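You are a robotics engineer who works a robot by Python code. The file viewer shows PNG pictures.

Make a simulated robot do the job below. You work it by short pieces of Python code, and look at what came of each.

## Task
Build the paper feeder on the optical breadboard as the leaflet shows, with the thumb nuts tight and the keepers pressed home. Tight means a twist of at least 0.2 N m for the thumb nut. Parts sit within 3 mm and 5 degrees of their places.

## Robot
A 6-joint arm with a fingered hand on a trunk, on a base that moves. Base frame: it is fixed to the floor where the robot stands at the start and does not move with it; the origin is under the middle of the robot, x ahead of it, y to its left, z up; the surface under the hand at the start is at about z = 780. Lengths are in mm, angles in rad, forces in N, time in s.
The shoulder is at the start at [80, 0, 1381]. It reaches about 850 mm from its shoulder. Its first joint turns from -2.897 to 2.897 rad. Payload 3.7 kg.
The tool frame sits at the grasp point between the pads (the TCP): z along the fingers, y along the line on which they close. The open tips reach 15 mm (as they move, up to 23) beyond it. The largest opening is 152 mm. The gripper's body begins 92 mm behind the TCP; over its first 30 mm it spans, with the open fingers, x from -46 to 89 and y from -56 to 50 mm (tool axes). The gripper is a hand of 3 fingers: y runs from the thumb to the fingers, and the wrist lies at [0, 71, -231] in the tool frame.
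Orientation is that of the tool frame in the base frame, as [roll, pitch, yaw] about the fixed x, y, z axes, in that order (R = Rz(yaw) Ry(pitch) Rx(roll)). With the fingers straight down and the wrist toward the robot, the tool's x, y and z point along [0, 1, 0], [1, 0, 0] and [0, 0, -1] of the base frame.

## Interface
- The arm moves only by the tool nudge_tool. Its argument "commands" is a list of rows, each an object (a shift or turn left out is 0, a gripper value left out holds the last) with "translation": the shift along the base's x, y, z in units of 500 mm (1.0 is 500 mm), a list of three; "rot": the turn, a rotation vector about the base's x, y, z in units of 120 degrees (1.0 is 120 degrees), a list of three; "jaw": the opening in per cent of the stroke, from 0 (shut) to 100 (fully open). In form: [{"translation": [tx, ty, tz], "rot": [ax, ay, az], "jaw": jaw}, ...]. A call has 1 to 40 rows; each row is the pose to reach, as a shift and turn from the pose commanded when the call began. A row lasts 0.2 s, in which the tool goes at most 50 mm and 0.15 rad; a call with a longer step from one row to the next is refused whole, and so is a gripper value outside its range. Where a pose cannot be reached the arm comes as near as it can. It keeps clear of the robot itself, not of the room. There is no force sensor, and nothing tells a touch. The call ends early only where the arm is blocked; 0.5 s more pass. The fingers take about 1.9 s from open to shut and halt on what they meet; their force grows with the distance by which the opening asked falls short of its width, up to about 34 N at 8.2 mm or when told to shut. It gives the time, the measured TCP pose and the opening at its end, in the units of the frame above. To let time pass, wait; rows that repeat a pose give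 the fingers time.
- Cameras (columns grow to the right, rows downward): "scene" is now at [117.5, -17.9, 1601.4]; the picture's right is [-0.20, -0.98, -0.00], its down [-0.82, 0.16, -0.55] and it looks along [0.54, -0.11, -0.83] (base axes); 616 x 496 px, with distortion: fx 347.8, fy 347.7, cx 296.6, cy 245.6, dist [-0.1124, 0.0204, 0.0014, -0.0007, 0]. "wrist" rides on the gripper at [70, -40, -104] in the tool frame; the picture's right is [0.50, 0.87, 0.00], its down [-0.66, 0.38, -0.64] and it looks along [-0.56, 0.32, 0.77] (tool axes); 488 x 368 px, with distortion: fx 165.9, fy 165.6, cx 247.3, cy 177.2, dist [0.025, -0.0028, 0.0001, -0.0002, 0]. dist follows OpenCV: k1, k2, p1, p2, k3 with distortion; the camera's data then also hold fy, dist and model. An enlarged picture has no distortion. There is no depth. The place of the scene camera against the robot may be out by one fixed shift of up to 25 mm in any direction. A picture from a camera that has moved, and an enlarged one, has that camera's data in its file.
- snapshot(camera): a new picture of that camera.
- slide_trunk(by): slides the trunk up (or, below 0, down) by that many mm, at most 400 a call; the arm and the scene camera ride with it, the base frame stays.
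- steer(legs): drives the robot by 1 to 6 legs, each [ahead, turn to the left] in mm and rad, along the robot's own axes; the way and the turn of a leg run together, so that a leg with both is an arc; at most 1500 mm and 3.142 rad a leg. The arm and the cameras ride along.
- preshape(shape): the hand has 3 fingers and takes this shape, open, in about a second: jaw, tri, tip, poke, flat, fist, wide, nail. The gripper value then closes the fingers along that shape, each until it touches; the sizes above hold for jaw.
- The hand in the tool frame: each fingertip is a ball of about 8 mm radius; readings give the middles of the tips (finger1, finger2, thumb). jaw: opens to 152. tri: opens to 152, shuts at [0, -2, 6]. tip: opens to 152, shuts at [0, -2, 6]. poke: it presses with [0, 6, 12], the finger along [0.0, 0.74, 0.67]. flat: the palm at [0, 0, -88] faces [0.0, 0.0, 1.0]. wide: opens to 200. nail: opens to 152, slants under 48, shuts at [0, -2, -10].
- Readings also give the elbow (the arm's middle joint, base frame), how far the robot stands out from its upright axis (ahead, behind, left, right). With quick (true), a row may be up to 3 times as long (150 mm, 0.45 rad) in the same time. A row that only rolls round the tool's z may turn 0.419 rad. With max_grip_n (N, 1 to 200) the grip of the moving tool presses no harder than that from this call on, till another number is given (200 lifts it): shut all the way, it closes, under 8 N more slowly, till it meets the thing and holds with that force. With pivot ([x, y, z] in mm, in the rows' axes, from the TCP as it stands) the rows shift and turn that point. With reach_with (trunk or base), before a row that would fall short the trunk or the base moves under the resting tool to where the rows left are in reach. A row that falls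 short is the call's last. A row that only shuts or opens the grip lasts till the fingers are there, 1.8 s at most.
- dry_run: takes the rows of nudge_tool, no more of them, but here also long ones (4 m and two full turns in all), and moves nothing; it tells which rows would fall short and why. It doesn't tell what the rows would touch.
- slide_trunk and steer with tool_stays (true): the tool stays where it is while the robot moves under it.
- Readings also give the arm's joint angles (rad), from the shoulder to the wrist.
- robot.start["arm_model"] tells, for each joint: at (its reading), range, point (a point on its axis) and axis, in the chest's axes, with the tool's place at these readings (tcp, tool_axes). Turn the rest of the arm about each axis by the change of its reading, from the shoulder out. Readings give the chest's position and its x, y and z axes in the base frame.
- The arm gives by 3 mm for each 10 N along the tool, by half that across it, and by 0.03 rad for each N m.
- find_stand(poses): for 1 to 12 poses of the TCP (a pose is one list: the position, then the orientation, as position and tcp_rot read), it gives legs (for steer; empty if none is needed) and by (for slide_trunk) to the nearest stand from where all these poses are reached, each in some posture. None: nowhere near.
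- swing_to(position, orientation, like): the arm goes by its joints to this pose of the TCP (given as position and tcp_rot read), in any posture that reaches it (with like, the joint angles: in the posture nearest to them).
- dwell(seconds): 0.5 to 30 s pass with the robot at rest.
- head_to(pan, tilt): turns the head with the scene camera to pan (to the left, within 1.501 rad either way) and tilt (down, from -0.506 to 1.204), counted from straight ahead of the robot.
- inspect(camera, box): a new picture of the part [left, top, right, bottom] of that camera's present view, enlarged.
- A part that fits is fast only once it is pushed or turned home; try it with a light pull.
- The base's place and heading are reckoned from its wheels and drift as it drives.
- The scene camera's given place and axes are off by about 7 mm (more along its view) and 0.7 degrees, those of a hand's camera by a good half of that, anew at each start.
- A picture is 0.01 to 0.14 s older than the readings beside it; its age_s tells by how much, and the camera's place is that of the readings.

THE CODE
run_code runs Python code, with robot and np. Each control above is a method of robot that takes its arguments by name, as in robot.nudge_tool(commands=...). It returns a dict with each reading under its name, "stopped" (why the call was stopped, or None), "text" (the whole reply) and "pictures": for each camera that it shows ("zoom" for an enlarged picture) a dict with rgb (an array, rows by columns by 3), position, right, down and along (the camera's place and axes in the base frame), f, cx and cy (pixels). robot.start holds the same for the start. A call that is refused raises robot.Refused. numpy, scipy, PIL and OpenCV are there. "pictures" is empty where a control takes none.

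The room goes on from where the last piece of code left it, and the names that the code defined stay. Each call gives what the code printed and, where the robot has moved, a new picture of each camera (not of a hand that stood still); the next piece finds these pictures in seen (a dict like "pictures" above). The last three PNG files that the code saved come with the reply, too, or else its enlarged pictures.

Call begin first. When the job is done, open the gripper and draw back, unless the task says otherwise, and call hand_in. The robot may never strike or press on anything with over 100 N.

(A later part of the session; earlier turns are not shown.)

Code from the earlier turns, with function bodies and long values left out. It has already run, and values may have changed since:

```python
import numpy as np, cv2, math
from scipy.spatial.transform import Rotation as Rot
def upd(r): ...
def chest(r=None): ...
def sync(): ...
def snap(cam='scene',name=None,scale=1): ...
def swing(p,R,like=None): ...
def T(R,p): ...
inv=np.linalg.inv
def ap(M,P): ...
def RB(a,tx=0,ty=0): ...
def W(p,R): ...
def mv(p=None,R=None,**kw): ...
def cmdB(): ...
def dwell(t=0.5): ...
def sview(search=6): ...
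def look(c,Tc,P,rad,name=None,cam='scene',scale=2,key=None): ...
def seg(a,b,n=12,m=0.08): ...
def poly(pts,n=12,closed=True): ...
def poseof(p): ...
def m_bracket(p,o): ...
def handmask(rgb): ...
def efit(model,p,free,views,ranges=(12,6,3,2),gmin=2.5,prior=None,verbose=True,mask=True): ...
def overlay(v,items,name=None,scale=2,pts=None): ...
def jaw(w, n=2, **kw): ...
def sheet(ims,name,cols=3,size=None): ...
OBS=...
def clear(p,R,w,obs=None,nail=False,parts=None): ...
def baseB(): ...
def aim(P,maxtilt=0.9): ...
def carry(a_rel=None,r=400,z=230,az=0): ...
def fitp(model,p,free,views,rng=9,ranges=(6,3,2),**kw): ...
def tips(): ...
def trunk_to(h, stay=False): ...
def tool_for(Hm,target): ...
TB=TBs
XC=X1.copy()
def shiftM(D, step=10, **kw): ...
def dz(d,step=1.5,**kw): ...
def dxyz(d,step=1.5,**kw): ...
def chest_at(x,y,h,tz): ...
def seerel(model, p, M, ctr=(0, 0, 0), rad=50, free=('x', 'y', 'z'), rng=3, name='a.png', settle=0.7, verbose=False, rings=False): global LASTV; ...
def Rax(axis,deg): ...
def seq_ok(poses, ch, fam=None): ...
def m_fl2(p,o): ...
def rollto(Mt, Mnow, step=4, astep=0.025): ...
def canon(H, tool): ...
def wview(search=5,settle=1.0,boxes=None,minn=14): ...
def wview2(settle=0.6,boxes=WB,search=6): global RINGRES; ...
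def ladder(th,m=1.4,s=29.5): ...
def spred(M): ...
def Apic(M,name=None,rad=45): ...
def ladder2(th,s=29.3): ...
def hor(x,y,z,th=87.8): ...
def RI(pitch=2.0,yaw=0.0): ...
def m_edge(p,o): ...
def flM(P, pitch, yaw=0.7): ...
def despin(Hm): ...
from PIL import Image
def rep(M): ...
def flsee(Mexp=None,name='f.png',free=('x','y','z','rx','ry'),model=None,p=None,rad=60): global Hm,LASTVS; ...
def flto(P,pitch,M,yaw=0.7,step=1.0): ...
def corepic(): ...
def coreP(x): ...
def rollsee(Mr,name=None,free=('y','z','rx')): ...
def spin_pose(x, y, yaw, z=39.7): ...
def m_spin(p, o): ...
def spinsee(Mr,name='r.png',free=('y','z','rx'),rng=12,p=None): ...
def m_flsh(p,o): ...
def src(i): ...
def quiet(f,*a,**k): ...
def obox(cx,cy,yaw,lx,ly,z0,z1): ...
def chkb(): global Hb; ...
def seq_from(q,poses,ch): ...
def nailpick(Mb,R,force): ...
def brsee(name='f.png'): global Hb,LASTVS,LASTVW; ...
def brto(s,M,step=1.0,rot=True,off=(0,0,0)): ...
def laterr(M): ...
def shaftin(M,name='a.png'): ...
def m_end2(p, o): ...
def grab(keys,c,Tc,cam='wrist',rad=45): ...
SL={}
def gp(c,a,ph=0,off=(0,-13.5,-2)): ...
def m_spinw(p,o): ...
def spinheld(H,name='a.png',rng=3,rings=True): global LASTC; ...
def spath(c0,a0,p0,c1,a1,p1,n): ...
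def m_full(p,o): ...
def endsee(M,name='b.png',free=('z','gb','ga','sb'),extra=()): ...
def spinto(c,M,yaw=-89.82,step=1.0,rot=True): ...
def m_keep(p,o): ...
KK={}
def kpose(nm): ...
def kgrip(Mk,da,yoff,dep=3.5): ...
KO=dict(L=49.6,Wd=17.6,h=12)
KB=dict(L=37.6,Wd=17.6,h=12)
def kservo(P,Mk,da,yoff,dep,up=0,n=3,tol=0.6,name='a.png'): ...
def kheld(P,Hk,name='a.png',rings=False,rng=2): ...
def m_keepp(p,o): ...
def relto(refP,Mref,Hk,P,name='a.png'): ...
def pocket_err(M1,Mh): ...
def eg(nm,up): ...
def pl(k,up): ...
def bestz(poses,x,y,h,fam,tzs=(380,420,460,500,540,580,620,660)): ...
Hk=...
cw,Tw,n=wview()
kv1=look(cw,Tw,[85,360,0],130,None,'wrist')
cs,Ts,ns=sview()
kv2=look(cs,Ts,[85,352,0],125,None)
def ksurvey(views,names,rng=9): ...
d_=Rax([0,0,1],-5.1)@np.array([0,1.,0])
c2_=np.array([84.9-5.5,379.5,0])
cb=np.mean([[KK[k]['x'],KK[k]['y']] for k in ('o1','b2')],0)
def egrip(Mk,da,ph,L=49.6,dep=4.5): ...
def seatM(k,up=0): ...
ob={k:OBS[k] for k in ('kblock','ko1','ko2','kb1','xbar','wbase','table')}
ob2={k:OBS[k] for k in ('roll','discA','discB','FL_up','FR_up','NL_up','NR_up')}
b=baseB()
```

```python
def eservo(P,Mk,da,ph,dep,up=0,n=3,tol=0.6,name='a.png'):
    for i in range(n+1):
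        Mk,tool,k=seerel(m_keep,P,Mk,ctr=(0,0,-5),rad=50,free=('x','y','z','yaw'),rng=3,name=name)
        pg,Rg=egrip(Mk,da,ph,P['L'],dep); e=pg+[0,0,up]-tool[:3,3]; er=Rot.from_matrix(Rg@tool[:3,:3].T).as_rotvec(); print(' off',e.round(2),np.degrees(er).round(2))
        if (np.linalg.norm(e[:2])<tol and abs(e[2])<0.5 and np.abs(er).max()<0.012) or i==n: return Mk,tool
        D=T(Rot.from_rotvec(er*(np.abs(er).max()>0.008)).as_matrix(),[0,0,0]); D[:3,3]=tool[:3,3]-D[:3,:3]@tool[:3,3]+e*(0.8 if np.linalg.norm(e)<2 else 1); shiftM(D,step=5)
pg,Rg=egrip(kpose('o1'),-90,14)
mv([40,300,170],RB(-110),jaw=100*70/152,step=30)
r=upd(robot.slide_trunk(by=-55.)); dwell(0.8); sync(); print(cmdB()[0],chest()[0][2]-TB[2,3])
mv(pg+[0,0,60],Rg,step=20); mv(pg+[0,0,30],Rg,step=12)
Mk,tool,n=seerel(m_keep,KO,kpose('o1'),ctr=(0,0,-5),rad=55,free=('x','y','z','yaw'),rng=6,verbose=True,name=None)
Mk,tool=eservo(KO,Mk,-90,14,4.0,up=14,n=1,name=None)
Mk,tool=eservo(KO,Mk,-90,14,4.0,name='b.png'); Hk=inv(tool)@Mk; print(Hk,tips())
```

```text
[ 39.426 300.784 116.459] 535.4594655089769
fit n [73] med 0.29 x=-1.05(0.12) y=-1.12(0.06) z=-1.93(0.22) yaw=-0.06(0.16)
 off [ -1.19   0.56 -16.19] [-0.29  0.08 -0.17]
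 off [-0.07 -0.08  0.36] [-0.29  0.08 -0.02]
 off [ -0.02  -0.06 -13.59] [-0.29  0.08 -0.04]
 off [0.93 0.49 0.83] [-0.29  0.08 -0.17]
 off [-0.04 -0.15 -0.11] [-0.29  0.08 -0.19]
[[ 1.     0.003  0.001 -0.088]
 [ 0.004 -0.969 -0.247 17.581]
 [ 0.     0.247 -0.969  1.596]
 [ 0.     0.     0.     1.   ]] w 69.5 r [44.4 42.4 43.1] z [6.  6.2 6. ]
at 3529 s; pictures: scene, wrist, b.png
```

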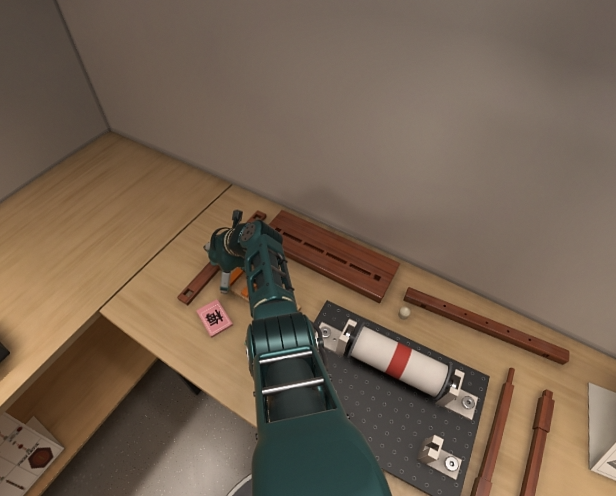

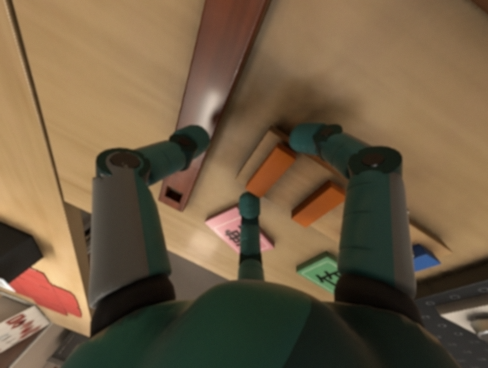

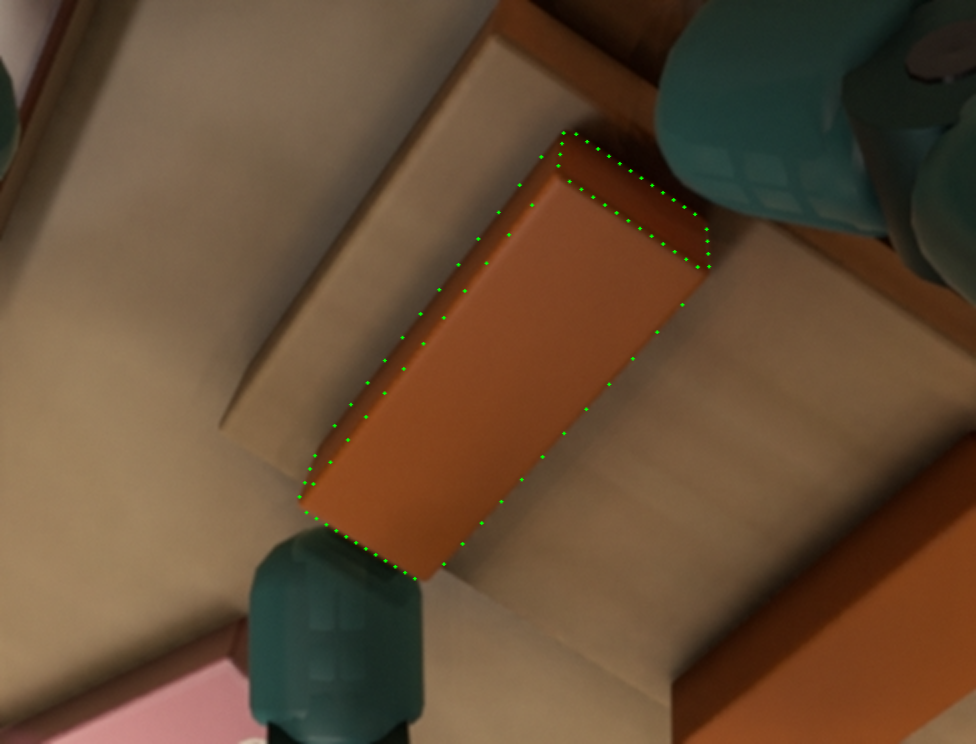

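```python
jaw(63,max_grip_n=8)
for w in (58,54,50):
    jaw(w,n=3); print(w,end=' '); Hk,tool=kheld(KO,Hk,name=None)
dz(3.5,step=1); Hk,tool=kheld(KO,Hk); print((inv(Mk)@tool@Hk).round(3))
```

```text
58 held shift x -0.18 y 0.48 z -0.18 yaw 0.30 rx 0.43 ry -0.76 n 0
   in hand [-0.27 17.16  1.89] up [-0.012 -0.24  -0.971] long [ 1.    -0.005 -0.011] w 58.6 r [37.8 38.2 36.3] z [6.  6.3 6.2]
54 held shift x 0.08 y 0.28 z -0.28 yaw 0.03 rx -0.08 ry -0.12 n 0
   in hand [-0.19 16.96  2.22] up [-0.014 -0.241 -0.97 ] long [ 1.    -0.006 -0.013] w 53.9 r [38.2 37.9 34.9] z [7.1 7.1 5.2]
50 held shift x -0.04 y 0.11 z -0.33 yaw -0.03 rx 0.14 ry 0.07 n 0
   in hand [-0.22 16.93  2.57] up [-0.013 -0.239 -0.971] long [ 1.    -0.005 -0.012] w 52.4 r [38.2 37.9 32.7] z [7.1 7.1 6. ]
held shift x -0.03 y 0.02 z 0.04 yaw 0.04 rx 0.35 ry -0.07 n 0
   in hand [-0.26 16.89  2.53] up [-0.014 -0.233 -0.972] long [ 1.    -0.006 -0.013] w 52.4 r [37.6 37.9 32.7] z [7.1 7.1 6. ]
[[ 1.    -0.008 -0.015 -0.939]
 [ 0.008  1.    -0.015  0.801]
 [ 0.015  0.015  1.     1.564]
 [ 0.     0.     0.     1.   ]]
at 3536 s; pictures: scene, wrist, a.png
```

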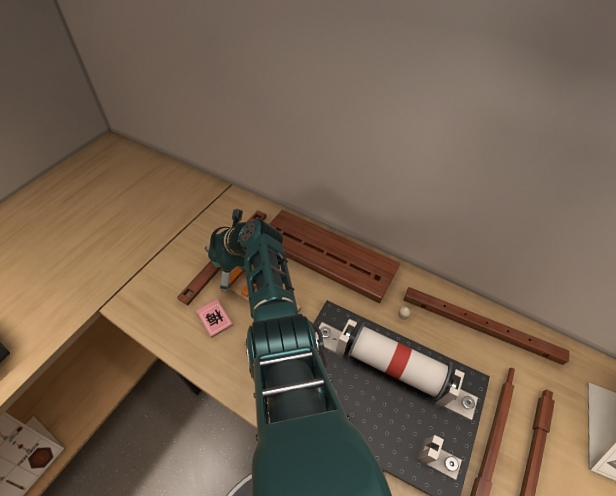

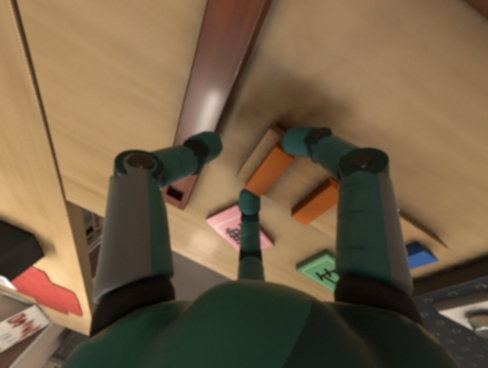

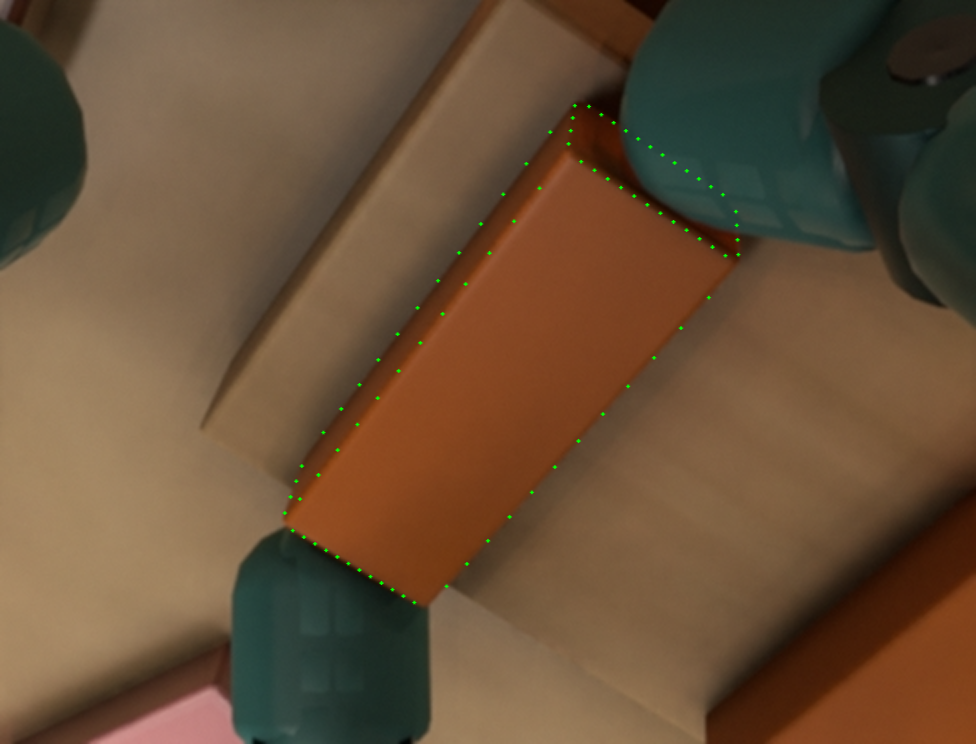

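```python
jaw(45,n=3); Hk,tool=kheld(KO,Hk,name=None)
for i in range(3):
    dwell(4); Hk,tool=kheld(KO,Hk,name=None)
for i in range(2):
    dz(2.5,step=2.5); dz(-2.5,step=2.5)
Hk,tool=kheld(KO,Hk)
```

```text
held shift x 0.00 y -0.11 z -0.03 yaw -0.10 rx 0.18 ry 0.13 n 0
   in hand [-0.25 17.    2.53] up [-0.012 -0.23  -0.973] long [ 1.    -0.004 -0.011] w 49.5 r [38.  37.9 24.4] z [7.7 7.1 2.9]
held shift x 0.03 y 0.02 z 0.06 yaw 0.02 rx -0.01 ry -0.07 n 0
   in hand [-0.22 16.97  2.47] up [-0.013 -0.23  -0.973] long [ 1.    -0.004 -0.012] w 49.5 r [38.  37.9 24.4] z [7.7 7.1 2.9]
held shift x -0.04 y -0.03 z -0.12 yaw -0.02 rx 0.04 ry 0.11 n 0
   in hand [-0.26 17.02  2.59] up [-0.011 -0.229 -0.973] long [ 1.    -0.004 -0.011] w 49.5 r [38.  37.9 24.4] z [7.7 7.1 2.9]
held shift x 0.02 y 0.02 z 0.06 yaw -0.00 rx -0.10 ry -0.05 n 0
   in hand [-0.24 16.99  2.53] up [-0.012 -0.231 -0.973] long [ 1.    -0.004 -0.012] w 49.5 r [38.  37.9 24.4] z [7.7 7.1 2.9]
held shift x 0.03 y 0.04 z 0.06 yaw 0.01 rx 0.10 ry -0.06 n 0
   in hand [-0.21 16.93  2.49] up [-0.013 -0.229 -0.973] long [ 1.    -0.004 -0.012] w 49.5 r [38.  37.9 24.4] z [7.7 7.1 2.9]
at 3558 s; pictures: scene, wrist, a.png
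```

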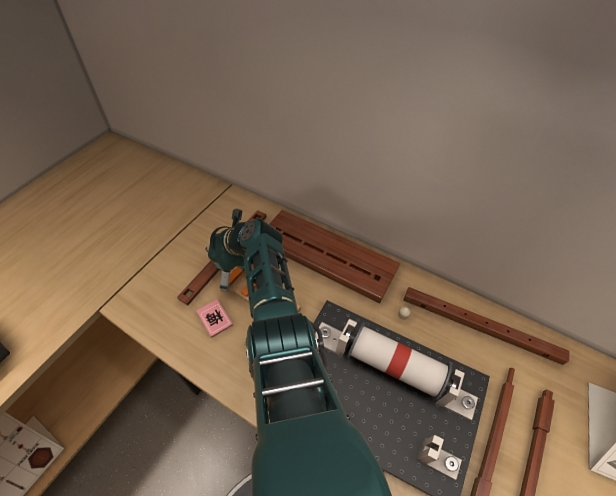

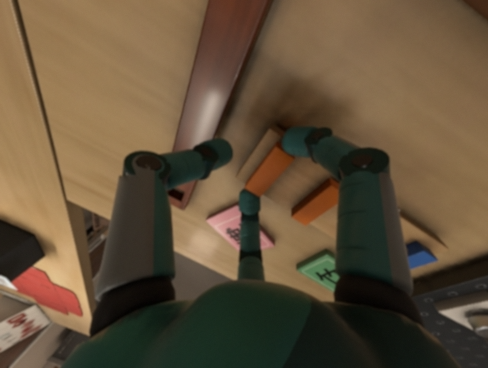

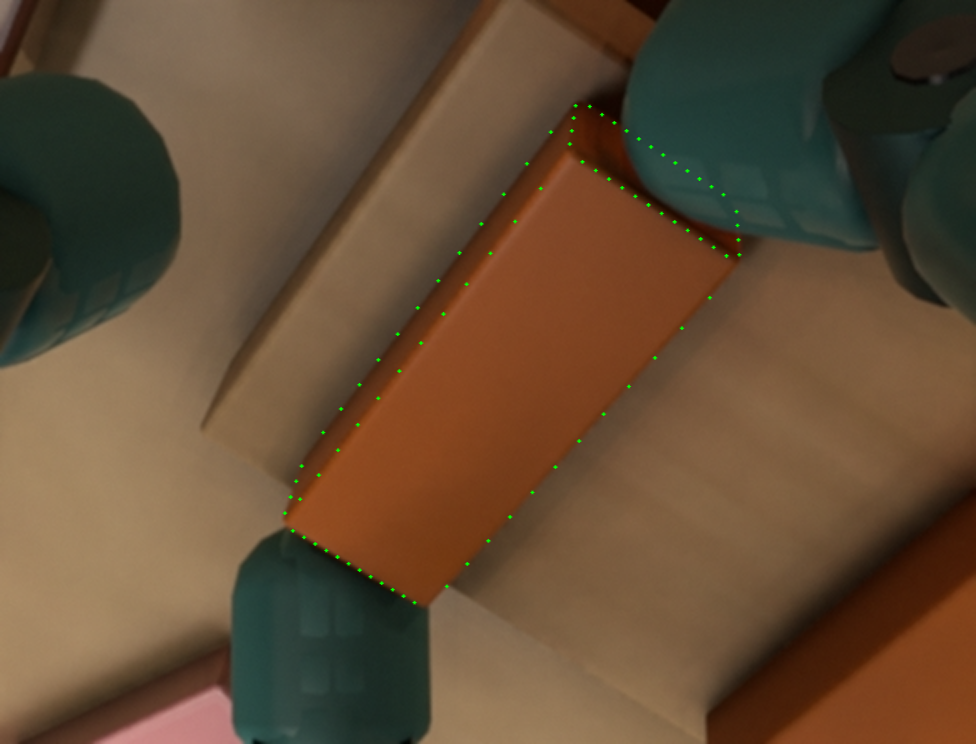

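```python
dz(12,step=2); Hk,tool=kheld(KO,Hk,name=None)
dz(25,step=6); Hk,tool=kheld(KO,Hk,name=None)
r=upd(robot.slide_trunk(by=95.)); dwell(0.5); sync(); Hk,tool=kheld(KO,Hk,name=None); print(cmdB()[0])
mv(*tool_for(Hk,seatM('FL',45)),step=18,astep=0.05); Hk,tool=kheld(KO,Hk,name=None)
mv(*tool_for(Hk,seatM('FL',14)),step=8)
def ksee(P,k,name='a.png'):
    global Hk
    c,Tc,n=wview2(settle=0.5); tool=Tc@inv(XC); M0=tool@Hk
    vw=look(c,Tc,ap(M0,[0,0,-10]),42,None,'wrist'); cs,Ts,ns=sview(); vs=look(cs,Ts,ap(M0,[0,0,-12]),42,None)
    q=dict(P,M=M0,x=0,y=0,z=0,yaw=0,rx=0,ry=0)
    q=fitp(m_keep,q,['x','y','z','yaw','rx','ry'],[vw],rng=2,verbose=False); Mw=poseof(q)
    q=efit(m_keep,q,['x','y','z','yaw','rx','ry'],[vw,vs],ranges=(3,2),verbose=False); M=poseof(q); Hk=inv(tool)@M
    if name: sheet([overlay(v,[(m_keep,q),(m_bracket,SL[k]['q'])],scale=1.5) for v in (vs,vw)],name,cols=2)
    S_=inv(seatM(k)); e=ap(S_@M,[0,0,-20])+[0,0,20]; ew=ap(S_@Mw,[0,0,-20])+[0,0,20]
    print('n',n,ns,'plug off',e.round(2),'(wrist only',ew.round(2),') rot',np.degrees(Rot.from_matrix((S_@M)[:3,:3]).as_rotvec()).round(2),'in hand',Hk[:3,3].round(2),'lag',(tool[:3,3]-cmdB()[0]).round(1))
    global LASTVS,LASTVW; LASTVS,LASTVW=vs,vw
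    return M,e
aim([30,80,60]); M,e=ksee(KO,'FL')
```

```text
held shift x -0.08 y -0.39 z -0.04 yaw -0.00 rx 3.44 ry 0.21 n 0
   in hand [-0.29 17.33  2.43] up [-0.009 -0.17  -0.985] long [ 1.    -0.003 -0.009] w 49.5 r [38.  37.9 24.4] z [7.7 7.1 2.9]
held shift x -0.16 y -1.47 z 0.15 yaw -0.26 rx 5.73 ry 0.29 n 0
   in hand [-0.45 18.75  2.03] up [-0.005 -0.071 -0.997] long [ 1.     0.002 -0.005] w 49.8 r [38.  37.9 24.4] z [7.7 7.1 2.9]
held shift x -1.00 y -4.50 z -0.67 yaw -0.58 rx 19.39 ry 1.56 n 0
   in hand [-1.45 23.28  2.38] up [ 0.017  0.264 -0.964] long [1.    0.014 0.022] w 48.9 r [35.9 35.8 24.4] z [6.4 6.  2.9]
[ 81.952 450.013 149.359]
held shift x 0.29 y 0.67 z 0.06 yaw 0.26 rx -4.07 ry -0.10 n 0
   in hand [-1.14 22.66  2.15] up [ 0.016  0.195 -0.981] long [1.    0.01  0.019] w 48.9 r [35.9 35.8 24.4] z [6.4 6.  2.9]
n 59 61 plug off [-0.36 -1.38 14.96] (wrist only [-0.36 -1.48 14.88] ) rot [-0.8   0.23 -0.29] in hand [-1.43 22.71  2.29] lag [-0. -1.  1.]
at 3573 s; pictures: scene, wrist, a.png
```

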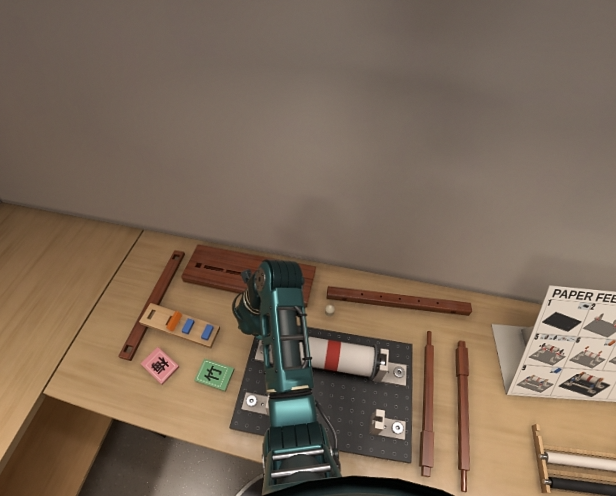

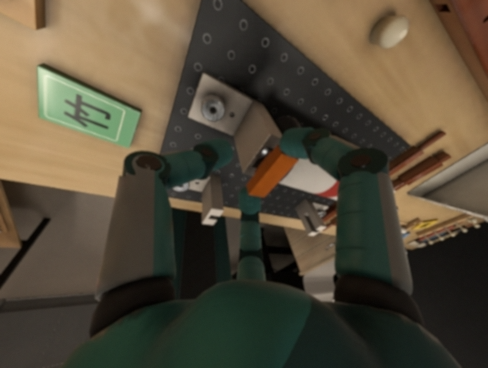

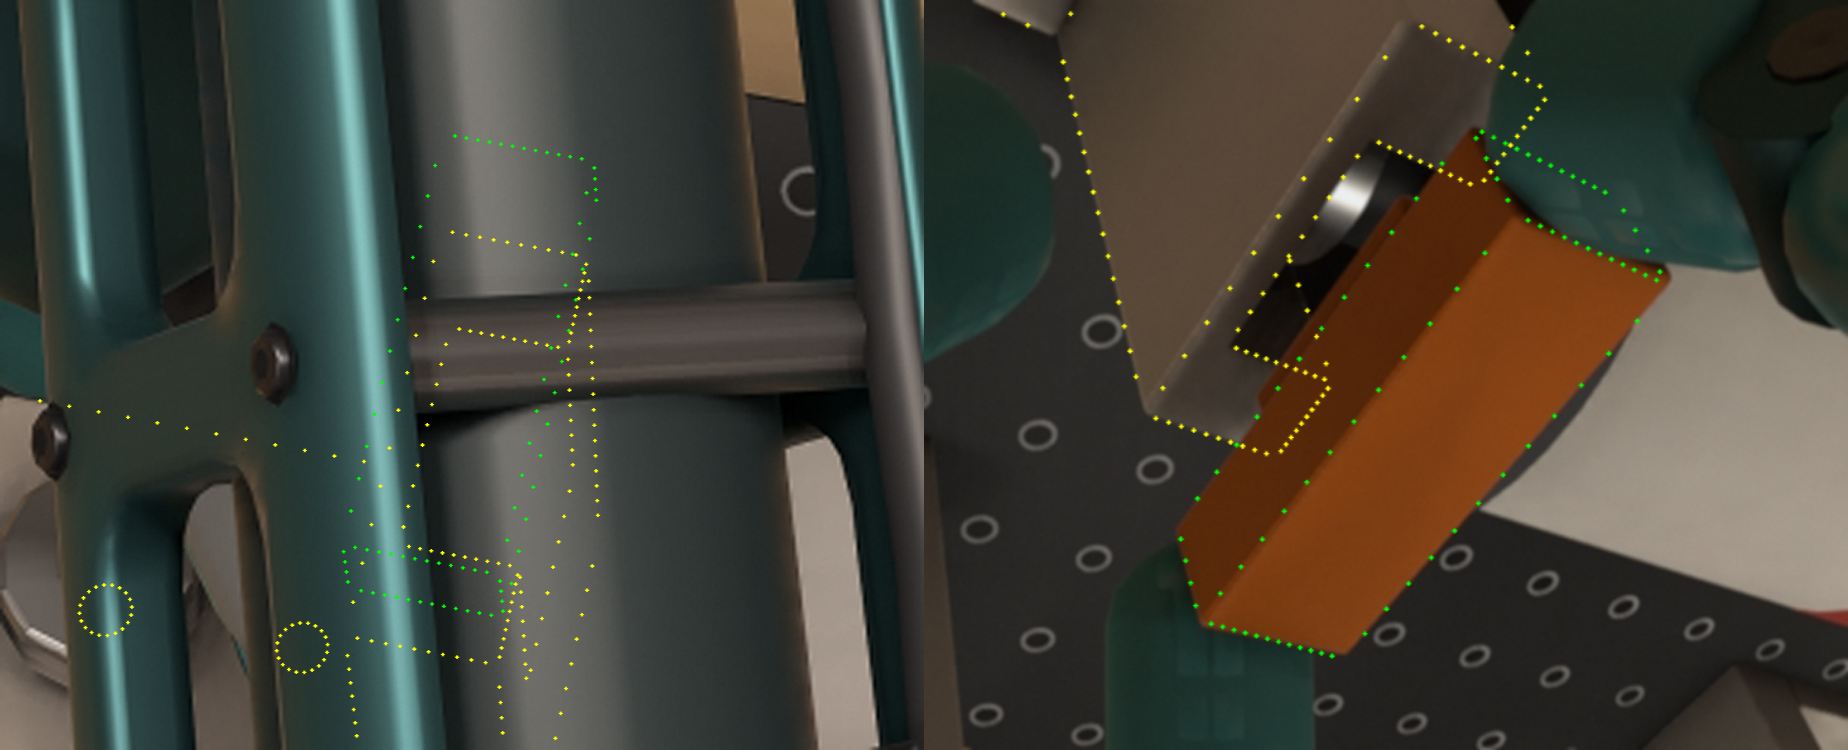

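```python
cs,Ts,ns=sview(); v=look(cs,Ts,[70,390,0],170,'a.png',key='s16_block'); v2=look(cs,Ts,[70,430,10],80,'b.png')
```

```text
at 3573 s; pictures: a.png, b.png
```

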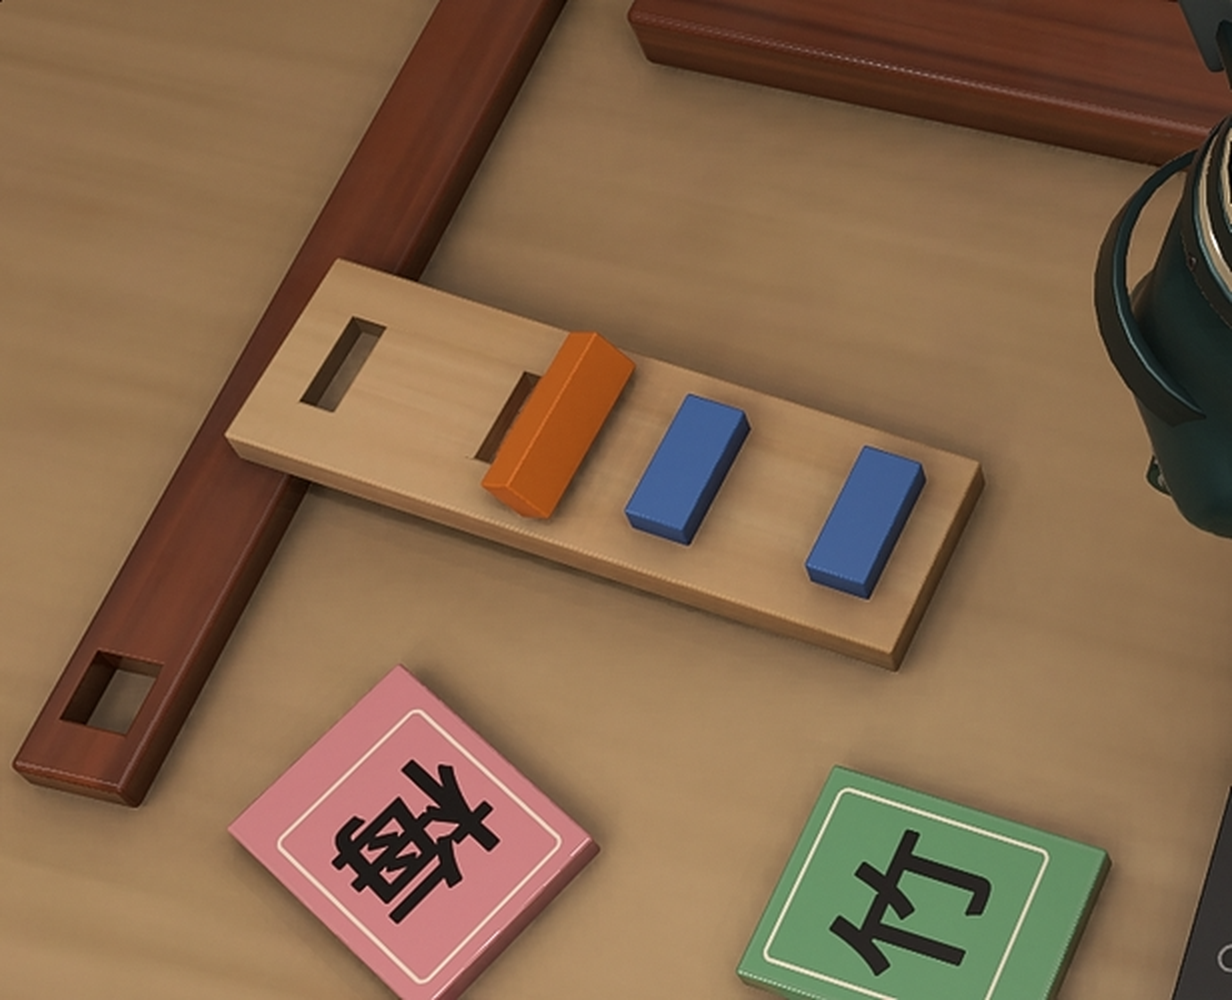

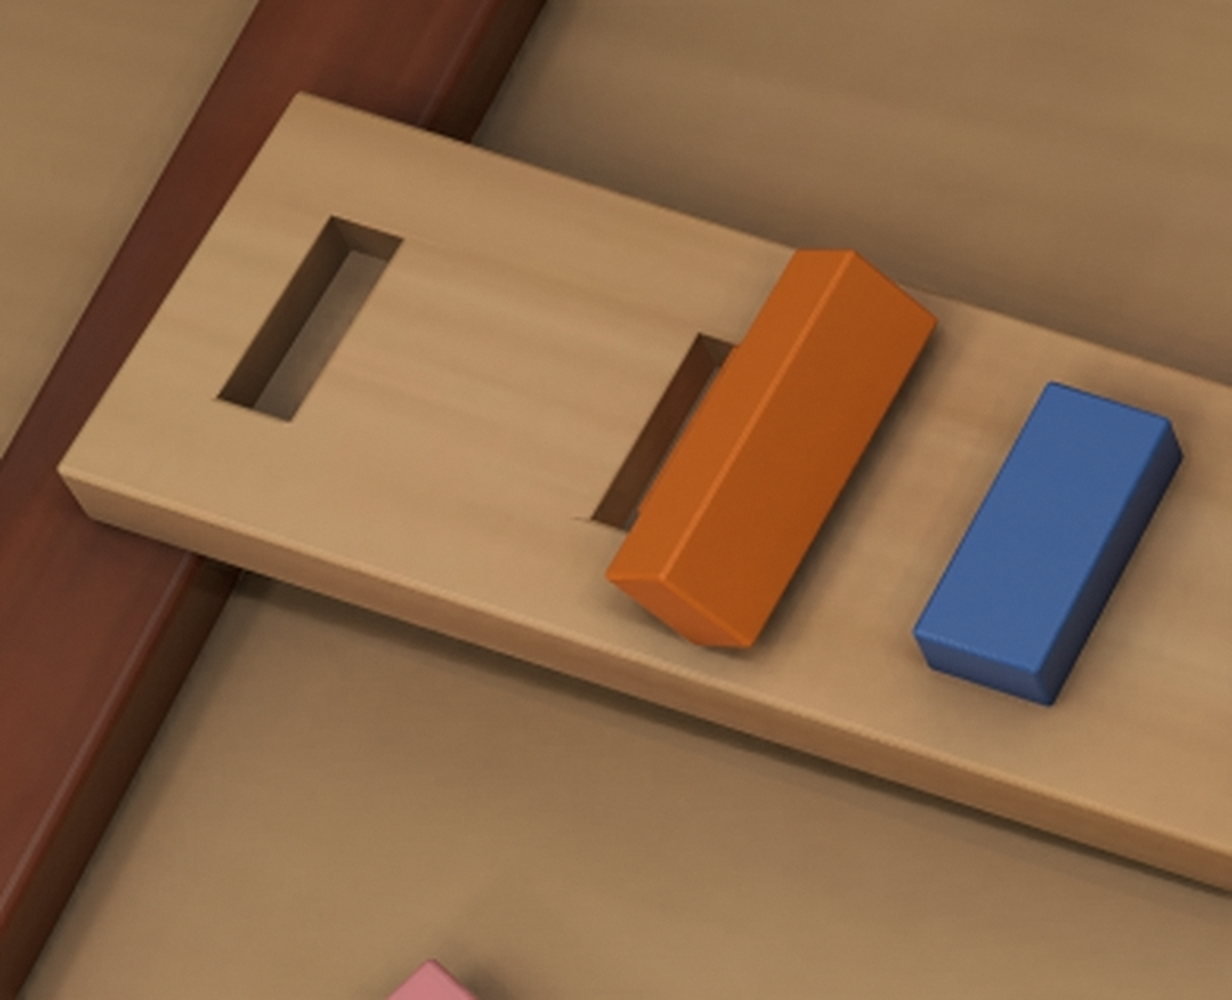

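```python
def m_top(p,o): pass
del m_top
def m_slot(p,o):
    w=p['W']/2; u1,u2,H,sw,sd=p['u1'],p['u2'],p['H'],p['sw']/2,p['u2']-p['sd']
    E=poly([(u2,w,H),(u1,w,H),(u1,-w,H),(u2,-w,H),(u2,-sw,H),(sd,-sw,H),(sd,sw,H),(u2,sw,H)],10)
    for s in(1,-1): E+=[seg((u1,s*w,H-25),(u1,s*w,H-1),8),seg((u2,s*w,H-25),(u2,s*w,H-1),8)]
    return E,m_bracket(p,o)[1]
vw=LASTVW; z2=look(snap('wrist'),vw['T'],ap(M,[0,0,-20]),26,None,'wrist')
q=dict(KO,M=M,x=0,y=0,z=0,yaw=0,rx=0,ry=0,pl=26.2,pw=9.5,ph=8)
q=efit(m_keepp,q,['x','y','z','pl','pw'],[vw,z2],ranges=(4,3,2))
overlay(z2,[(m_keepp,q),(m_slot,SL['FL']['q'])],'a.png'); Image.fromarray(cv2.resize(np.clip(z2['rgb'].astype(float)*2.2,0,255).astype(np.uint8),None,fx=2,fy=2,interpolation=cv2.INTER_CUBIC)).save('b.png')
```

```text
fit n [56, 47] med 0.11 x=0.26(0.08) y=-0.14(0.11) z=-0.18(0.13) pl=25.93(0.10) pw=9.79(0.07)
at 3573 s; pictures: a.png, b.png
```

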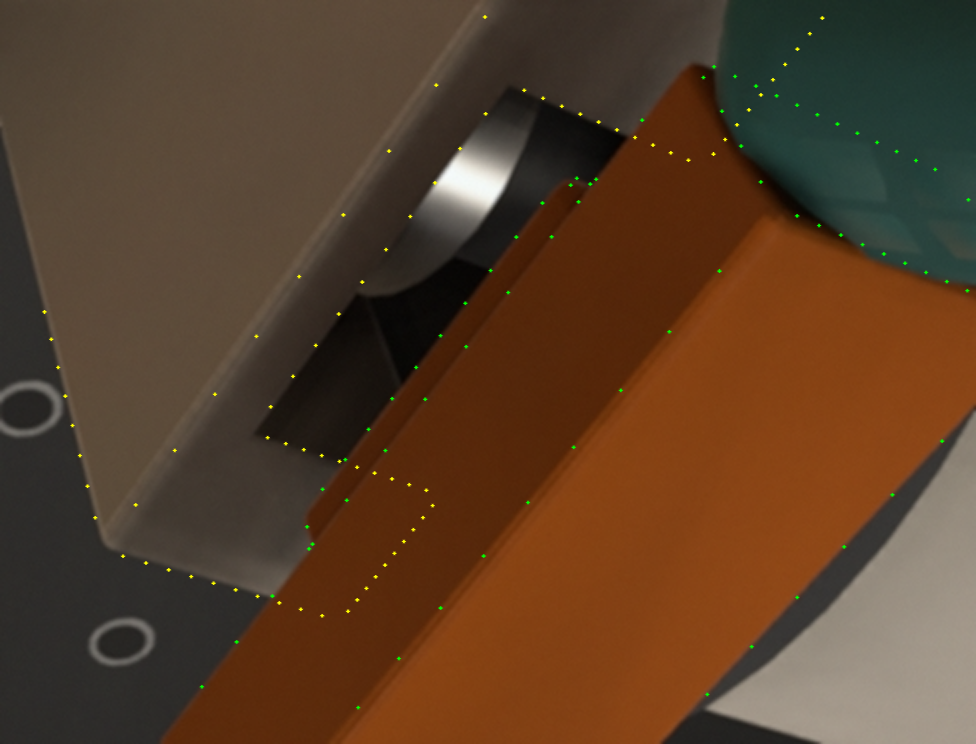

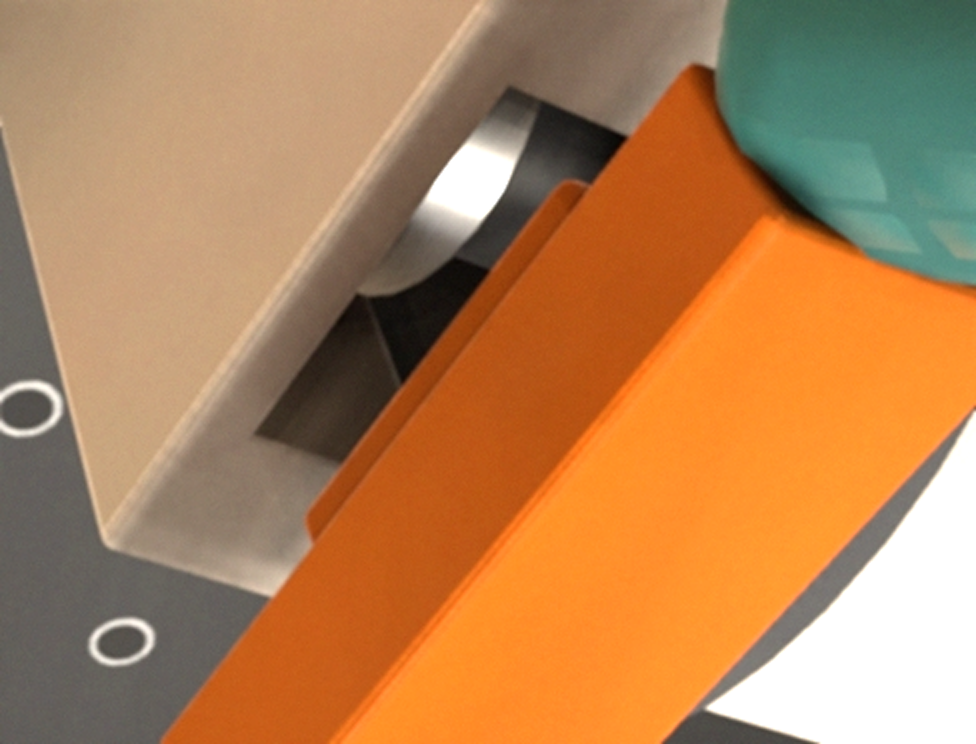

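```python
KO.update(pl=26.0,pw=9.7,ph=8); KB.update(pl=10.0,pw=9.7,ph=8)
def ksee(P,k,name='a.png',scene=False):
    global Hk,LASTVW
    c,Tc,n=wview2(settle=0.5); tool=Tc@inv(XC); M0=tool@Hk
    vw=look(c,Tc,ap(M0,[0,0,-12]),40,None,'wrist'); vs=[vw]; ns=0
    if scene: cs,Ts,ns=sview(); vs.append(look(cs,Ts,ap(M0,[0,0,-12]),42,None))
    q=dict(P,M=M0,x=0,y=0,z=0,yaw=0,rx=0,ry=0)
    q=fitp(m_keepp,q,['x','y','z','yaw','rx','ry'],[vw],rng=1.5,verbose=False)
    if scene: q=efit(m_keepp,q,['x','y','z','yaw','rx','ry'],vs,ranges=(3,2),verbose=False)
    M=poseof(q); Hk=inv(tool)@M
    if name: sheet([overlay(v,[(m_keepp,q),(m_slot,SL[k]['q'])],scale=1.5 if scene else 2) for v in vs[::-1]],name,cols=len(vs))
    S_=inv(seatM(k)); e=ap(S_@M,[0,0,-20])+[0,0,20]
    print('n',n,ns,'plug off',e.round(2),'rot',np.degrees(Rot.from_matrix((S_@M)[:3,:3]).as_rotvec()).round(2),'in hand',Hk[:3,3].round(2),'lag',(tool[:3,3]-cmdB()[0]).round(1))
    LASTVW=vw
    return M,e
def kto(k,M,e,tgt,rot=False,step=0.8,gain=1.0):
    Ms_=seatM(k)
    if rot:
        Mt=Ms_@T(np.eye(3),tgt); rollto(Mt,M,step=step,astep=0.015)
    else:
        d=np.array(tgt,float)-e; d[:2]*=gain; dxyz(Ms_[:3,:3]@d,step=step,gmin=None)
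M,e=ksee(KO,'FL',name=None)
kto('FL',M,e,[0,-0.8,10],rot=True,step=1.2); M,e=ksee(KO,'FL',name=None)
for i in range(4):
    if abs(e[0])<0.25 and -1.6<e[1]<-0.2 and e[2]<9.8: break
    kto('FL',M,e,[0,-0.8,9.2],gain=0.8); M,e=ksee(KO,'FL',name=None)
M,e=ksee(KO,'FL')
```

```text
n 59 0 plug off [ 0.16 -1.21 15.13] rot [-0.72 -0.41  0.25] in hand [-1.12 22.59  2.09] lag [-0.  -1.1  1. ]
n 60 0 plug off [ 0.15 -0.11 10.5 ] rot [ 0.2   0.23 -0.69] in hand [-1.03 22.49  1.9 ] lag [ 0.2 -0.6  1.4]
n 61 0 plug off [ 0.18 -1.01  8.96] rot [-0.08  2.48 -2.49] in hand [-0.45 22.43  1.75] lag [ 0.6 -0.9  1. ]
n 61 0 plug off [-0.99 -1.13  8.79] rot [-0.01  2.03 -2.29] in hand [-1.79 22.53  1.96] lag [ 0.6 -0.9  1. ]
at 3577 s; pictures: scene, wrist, a.png
```

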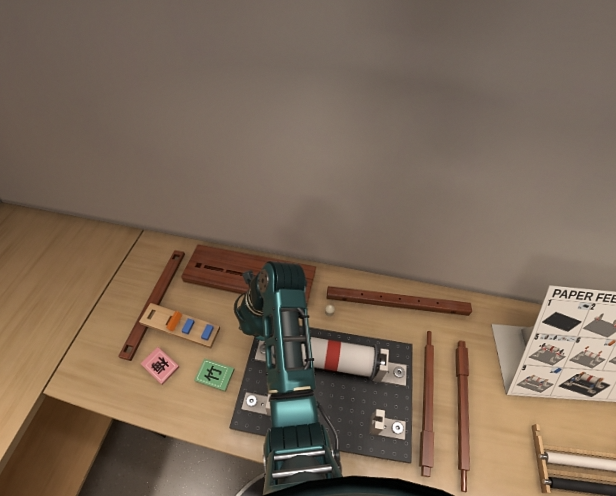

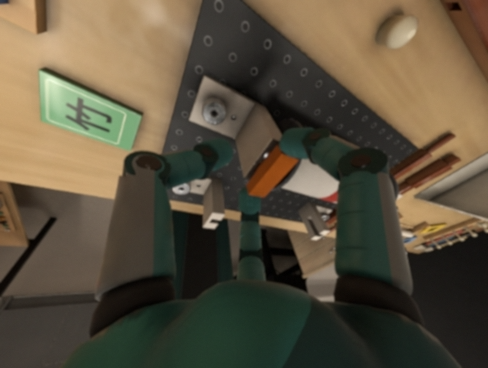

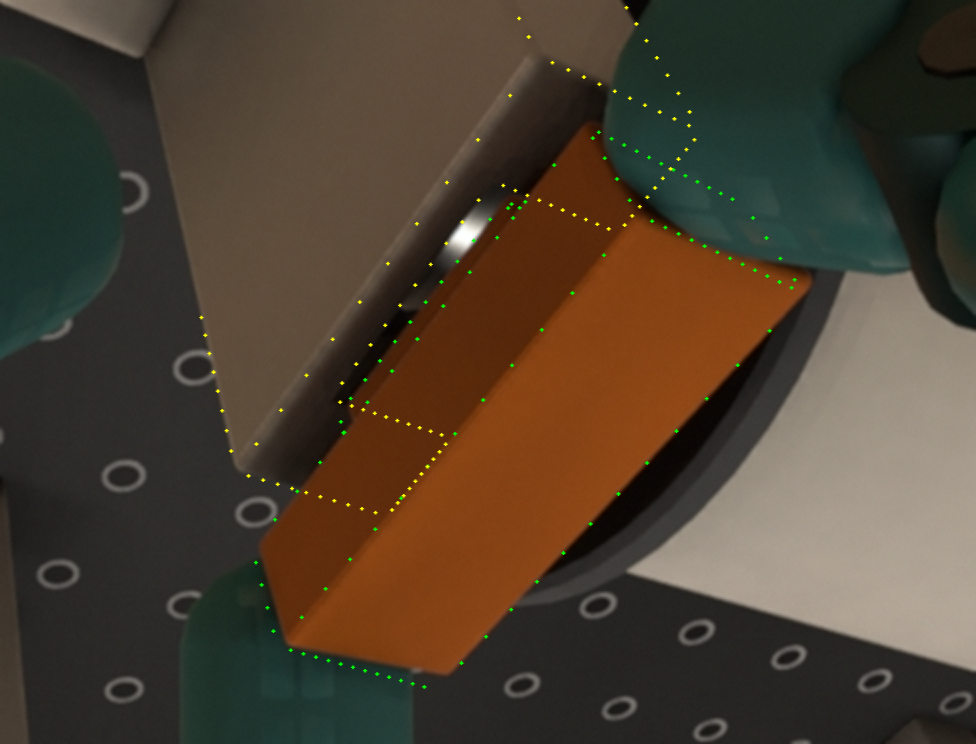

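```python
_handmask0=handmask
def handmask_tight(rgb):
    f=cv2.GaussianBlur(rgb.astype(np.float32),(0,0),1.2); m=((f[...,1]>f[...,0]*1.15+1)&(f[...,2]>f[...,0]*1.05)).astype(np.uint8)
    m=cv2.morphologyEx(m,cv2.MORPH_CLOSE,np.ones((7,7),np.uint8))
    return cv2.erode(m,np.ones((7,7),np.uint8))>0
def m_keepe(p,o):
    # keeper without the end that the camera-side finger hides
    a=p['L']/2; b=p['Wd']/2; h=p['h']; s=p.get('side',1); a1=a*s; a0=-a*s; a2=(a-3)*s
    E=[seg((a0,b,0),(a0,-b,0),14),seg((a0,b,-h),(a0,-b,-h),14)]
    for sy in (1,-1): E+=[seg((a0,sy*b,-1),(a0,sy*b,-h+1),8),seg((a0,sy*b,0),(a2,sy*b,0),16),seg((a0,sy*b,-h),(a2,sy*b,-h),16)]
    O=[('b',(-a,-b,-h),(a,b,0))]
    if p.get('plug',1):
        a=p['pl']/2; b=p['pw']/2; z1=-h-p['ph']
        E+=poly([(a,b,z1),(-a,b,z1),(-a,-b,z1),(a,-b,z1)],8)
        for sx in (1,-1):
            for sy in (1,-1): E.append(seg((sx*a,sy*b,-h-0.5),(sx*a,sy*b,z1+0.8),6))
        O+=[('b',(-a,-b,z1),(a,b,-h))]
    return E,O
vw=LASTVW; tool=vw['T']@inv(XC)
for M0 in (M,tool@T(Hk[:3,:3],[-1.1,22.55,2.0])):
    q=dict(KO,M=M0,x=0,y=0,z=0,yaw=0,rx=0,ry=0,plug=0)
    q=efit(m_keepe,q,['x','y','z','yaw','rx','ry'],[vw],ranges=(10,6,3,2),mask=False); M2=poseof(q); S_=inv(seatM('FL'))
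    print((ap(S_@M2,[0,0,-20])+[0,0,20]).round(2),np.degrees(Rot.from_matrix((S_@M2)[:3,:3]).as_rotvec()).round(2),(inv(tool)@M2)[:3,3])
vb_=dict(vw); vb_['rgb']=np.clip(vw['rgb'].astype(float)*2,0,255).astype(np.uint8)
overlay(vb_,[(m_keepp,q),(m_slot,SL['FL']['q'])],'a.png')
```

```text
fit n [70] med 0.14 x=-0.51(0.39) y=0.17(0.26) z=0.21(0.30) yaw=4.05(0.81) rx=0.27(0.24) ry=-4.52(0.90)
[ 0.09 -0.79  9.02] [ 0.41 -2.49  1.75] [-2.285 22.379  1.694]
fit n [70] med 0.14 x=-1.21(0.39) y=0.17(0.26) z=0.21(0.30) yaw=4.05(0.81) rx=0.27(0.24) ry=-4.53(0.89)
[ 0.09 -0.79  9.02] [ 0.41 -2.5   1.76] [-2.286 22.378  1.693]
at 3577 s; pictures: a.png
```

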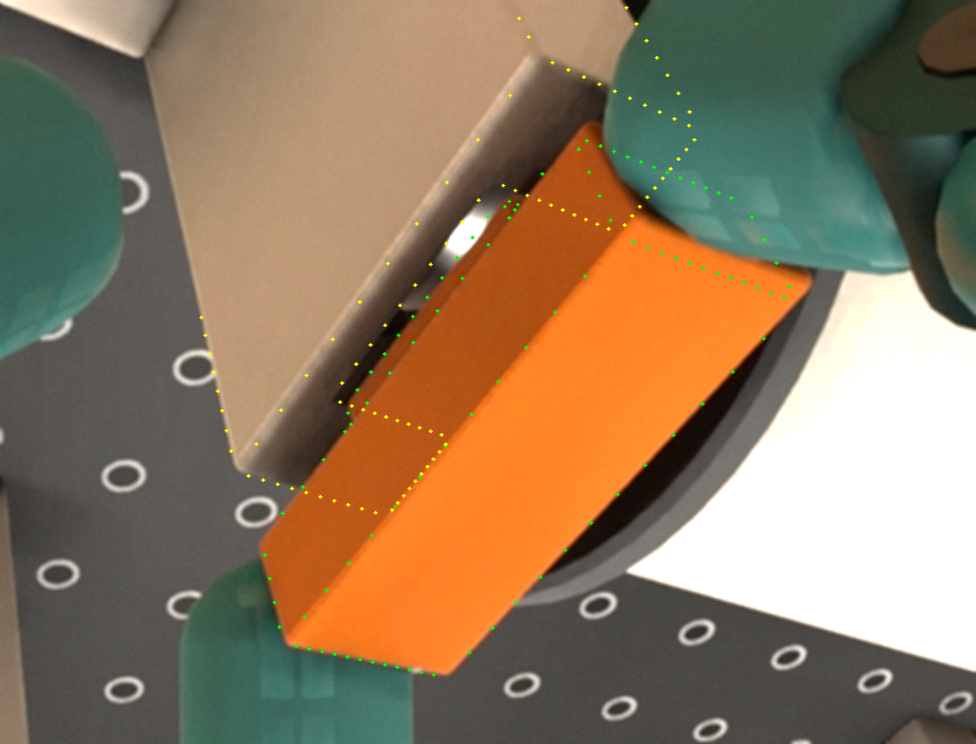

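```python
def handmask_tight(rgb):
    f=cv2.GaussianBlur(rgb.astype(np.float32),(0,0),1.0); m=((f[...,1]>f[...,0]*1.1+1)&(f[...,2]>f[...,0]*1.0)).astype(np.uint8)
    m=cv2.morphologyEx(m,cv2.MORPH_OPEN,np.ones((5,5),np.uint8)); m=cv2.morphologyEx(m,cv2.MORPH_CLOSE,np.ones((7,7),np.uint8))
    return cv2.erode(m,np.ones((9,9),np.uint8))>0
def m_keepf(p,o):
    E,O=m_keepe(p,o); a=p['L']/2*p.get('side',1); b=p['Wd']/2; h=p['h']
    for sy in (1,-1): E+=[seg((a,sy*(b-1),0),(a,sy*(b-3.2),0),5),seg((a,sy*b,-h+1),(a,sy*b,-h+3),4)]
    return E,O
def kfit(P,M0,views,free=('x','y','z','yaw','rx','ry'),ranges=(8,4,2),verbose=False,model=None,**kw):
    global handmask
    vs=[dict(v,rgb=np.clip(v['rgb'].astype(float)*1.6,0,255).astype(np.uint8)) for v in views]
    handmask=handmask_tight
    try: q=efit(model or m_keepf,dict(P,M=M0,x=0,y=0,z=0,yaw=0,rx=0,ry=0,**kw),list(free),vs,ranges=ranges,verbose=verbose)
    finally: handmask=_handmask0
    return q
for M0 in (M,tool@T(Hk[:3,:3],[-1.1,22.55,2.0]),T(seatM('FL')[:3,:3],M[:3,3])):
  for pg_ in (0,1):
    q=kfit(KO,M0,[vw],plug=pg_,verbose=True); M2=poseof(q)
    print((ap(S_@M2,[0,0,-20])+[0,0,20]).round(2),np.degrees(Rot.from_matrix((S_@M2)[:3,:3]).as_rotvec()).round(2),(inv(tool)@M2)[:3,3])
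overlay(vb_,[(m_keepf,q),(m_slot,SL['FL']['q'])],'a.png')
```

```text
fit n [78] med 0.17 x=0.43(0.14) y=-0.02(0.18) z=-0.02(0.22) yaw=1.43(0.19) rx=0.17(0.17) ry=-1.50(0.23)
[-0.04 -1.12  8.75] [ 0.17  0.53 -0.86] [-1.367 22.56   2.001]
fit n [91] med 0.16 x=0.49(0.11) y=0.02(0.14) z=0.03(0.17) yaw=1.54(0.17) rx=0.11(0.13) ry=-1.67(0.19)
[ 0.09 -1.1   8.79] [ 0.12  0.35 -0.75] [-1.299 22.533  1.953]
fit n [82] med 0.28 x=0.50(0.16) y=0.32(0.20) z=0.40(0.24) yaw=0.60(0.22) rx=0.34(0.26) ry=-0.59(0.30)
[ 0.44 -0.74  9.14] [ 0.34  1.43 -1.69] [-0.571 22.328  1.578]
fit n [93] med 0.22 x=0.51(0.11) y=0.20(0.15) z=0.26(0.19) yaw=0.79(0.18) rx=0.07(0.13) ry=-0.68(0.18)
[ 0.47 -0.96  9.  ] [ 0.07  1.34 -1.51] [-0.566 22.424  1.737]
fit n [79] med 0.19 x=0.44(0.16) y=-0.03(0.17) z=-0.02(0.21) yaw=-0.84(0.19) rx=0.18(0.17) ry=0.50(0.23)
[-0.02 -1.1   8.76] [ 0.18  0.5  -0.84] [-1.354 22.553  1.989]
fit n [89] med 0.16 x=0.48(0.13) y=-0.01(0.14) z=-0.00(0.17) yaw=-0.78(0.17) rx=0.11(0.13) ry=0.39(0.19)
[ 0.06 -1.11  8.78] [ 0.12  0.39 -0.78] [-1.316 22.542  1.968]
at 3577 s; pictures: a.png
```

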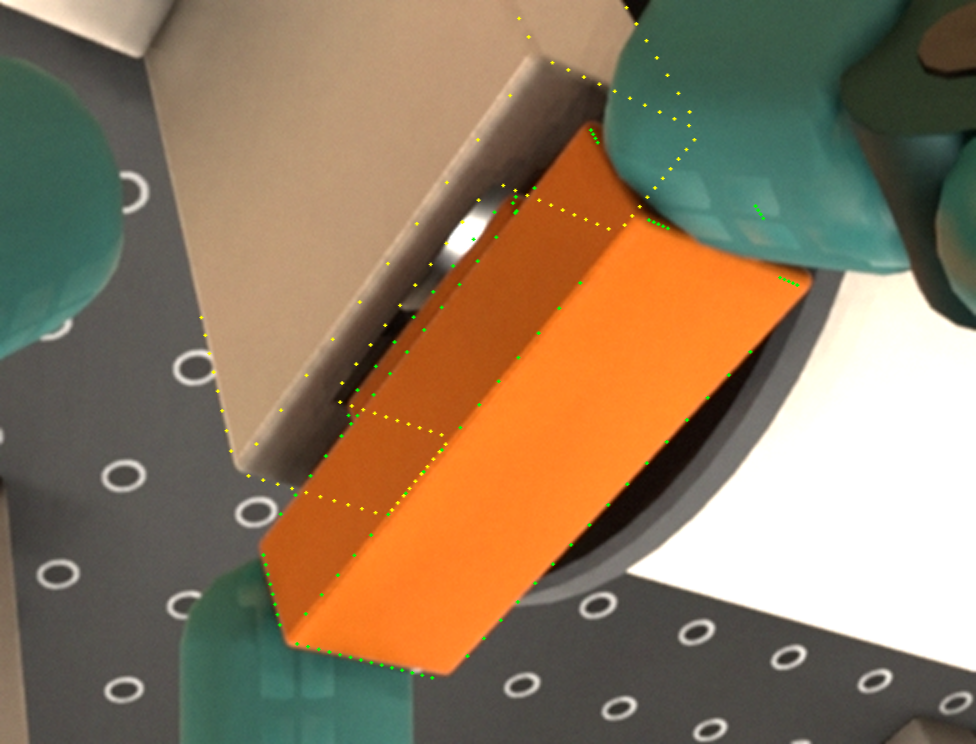

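```python
Hk=inv(tool)@M2
def ksee(P,k,name='a.png',scene=False):
    global Hk,LASTVW
    c,Tc,n=wview2(settle=0.5); tool=Tc@inv(XC); M0=tool@Hk
    vw=look(c,Tc,ap(M0,[0,0,-12]),40,None,'wrist'); vs=[vw]; ns=0
    if scene: cs,Ts,ns=sview(); vs.append(look(cs,Ts,ap(M0,[0,0,-12]),42,None))
    h0=ap(inv(seatM(k)),M0[:3,3])[2]
    q=kfit(P,M0,vs,plug=int(h0>8.3),ranges=(12,6,3,2))
    M=poseof(q); Hk=inv(tool)@M
    if name: sheet([overlay(dict(v,rgb=np.clip(v['rgb']*1.6,0,255).astype(np.uint8)),[(m_keepf,q),(m_slot,SL[k]['q'])],scale=1.5 if scene else 2) for v in vs[::-1]],name,cols=len(vs))
    S_=inv(seatM(k)); e=ap(S_@M,[0,0,-20])+[0,0,20]
    print('n',n,ns,'plug off',e.round(2),'rot',np.degrees(Rot.from_matrix((S_@M)[:3,:3]).as_rotvec()).round(2),'in hand',Hk[:3,3].round(2),'lag',(tool[:3,3]-cmdB()[0]).round(1))
    LASTVW=vw
    return M,e
M,e=ksee(KO,'FL',name=None)
kto('FL',M,e,[0,-0.9,6.0],step=0.5); M,e=ksee(KO,'FL')
```

```text
n 61 0 plug off [ 0.47 -0.96  8.99] rot [ 0.1   1.38 -1.56] in hand [-0.6  22.43  1.76] lag [ 0.6 -0.9  1. ]
n 62 0 plug off [-1.2  -1.07  5.73] rot [-0.07  1.61 -1.7 ] in hand [-0.57 22.32  1.55] lag [-0.5 -1.2  0.6]
at 3580 s; pictures: scene, wrist, a.png
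```

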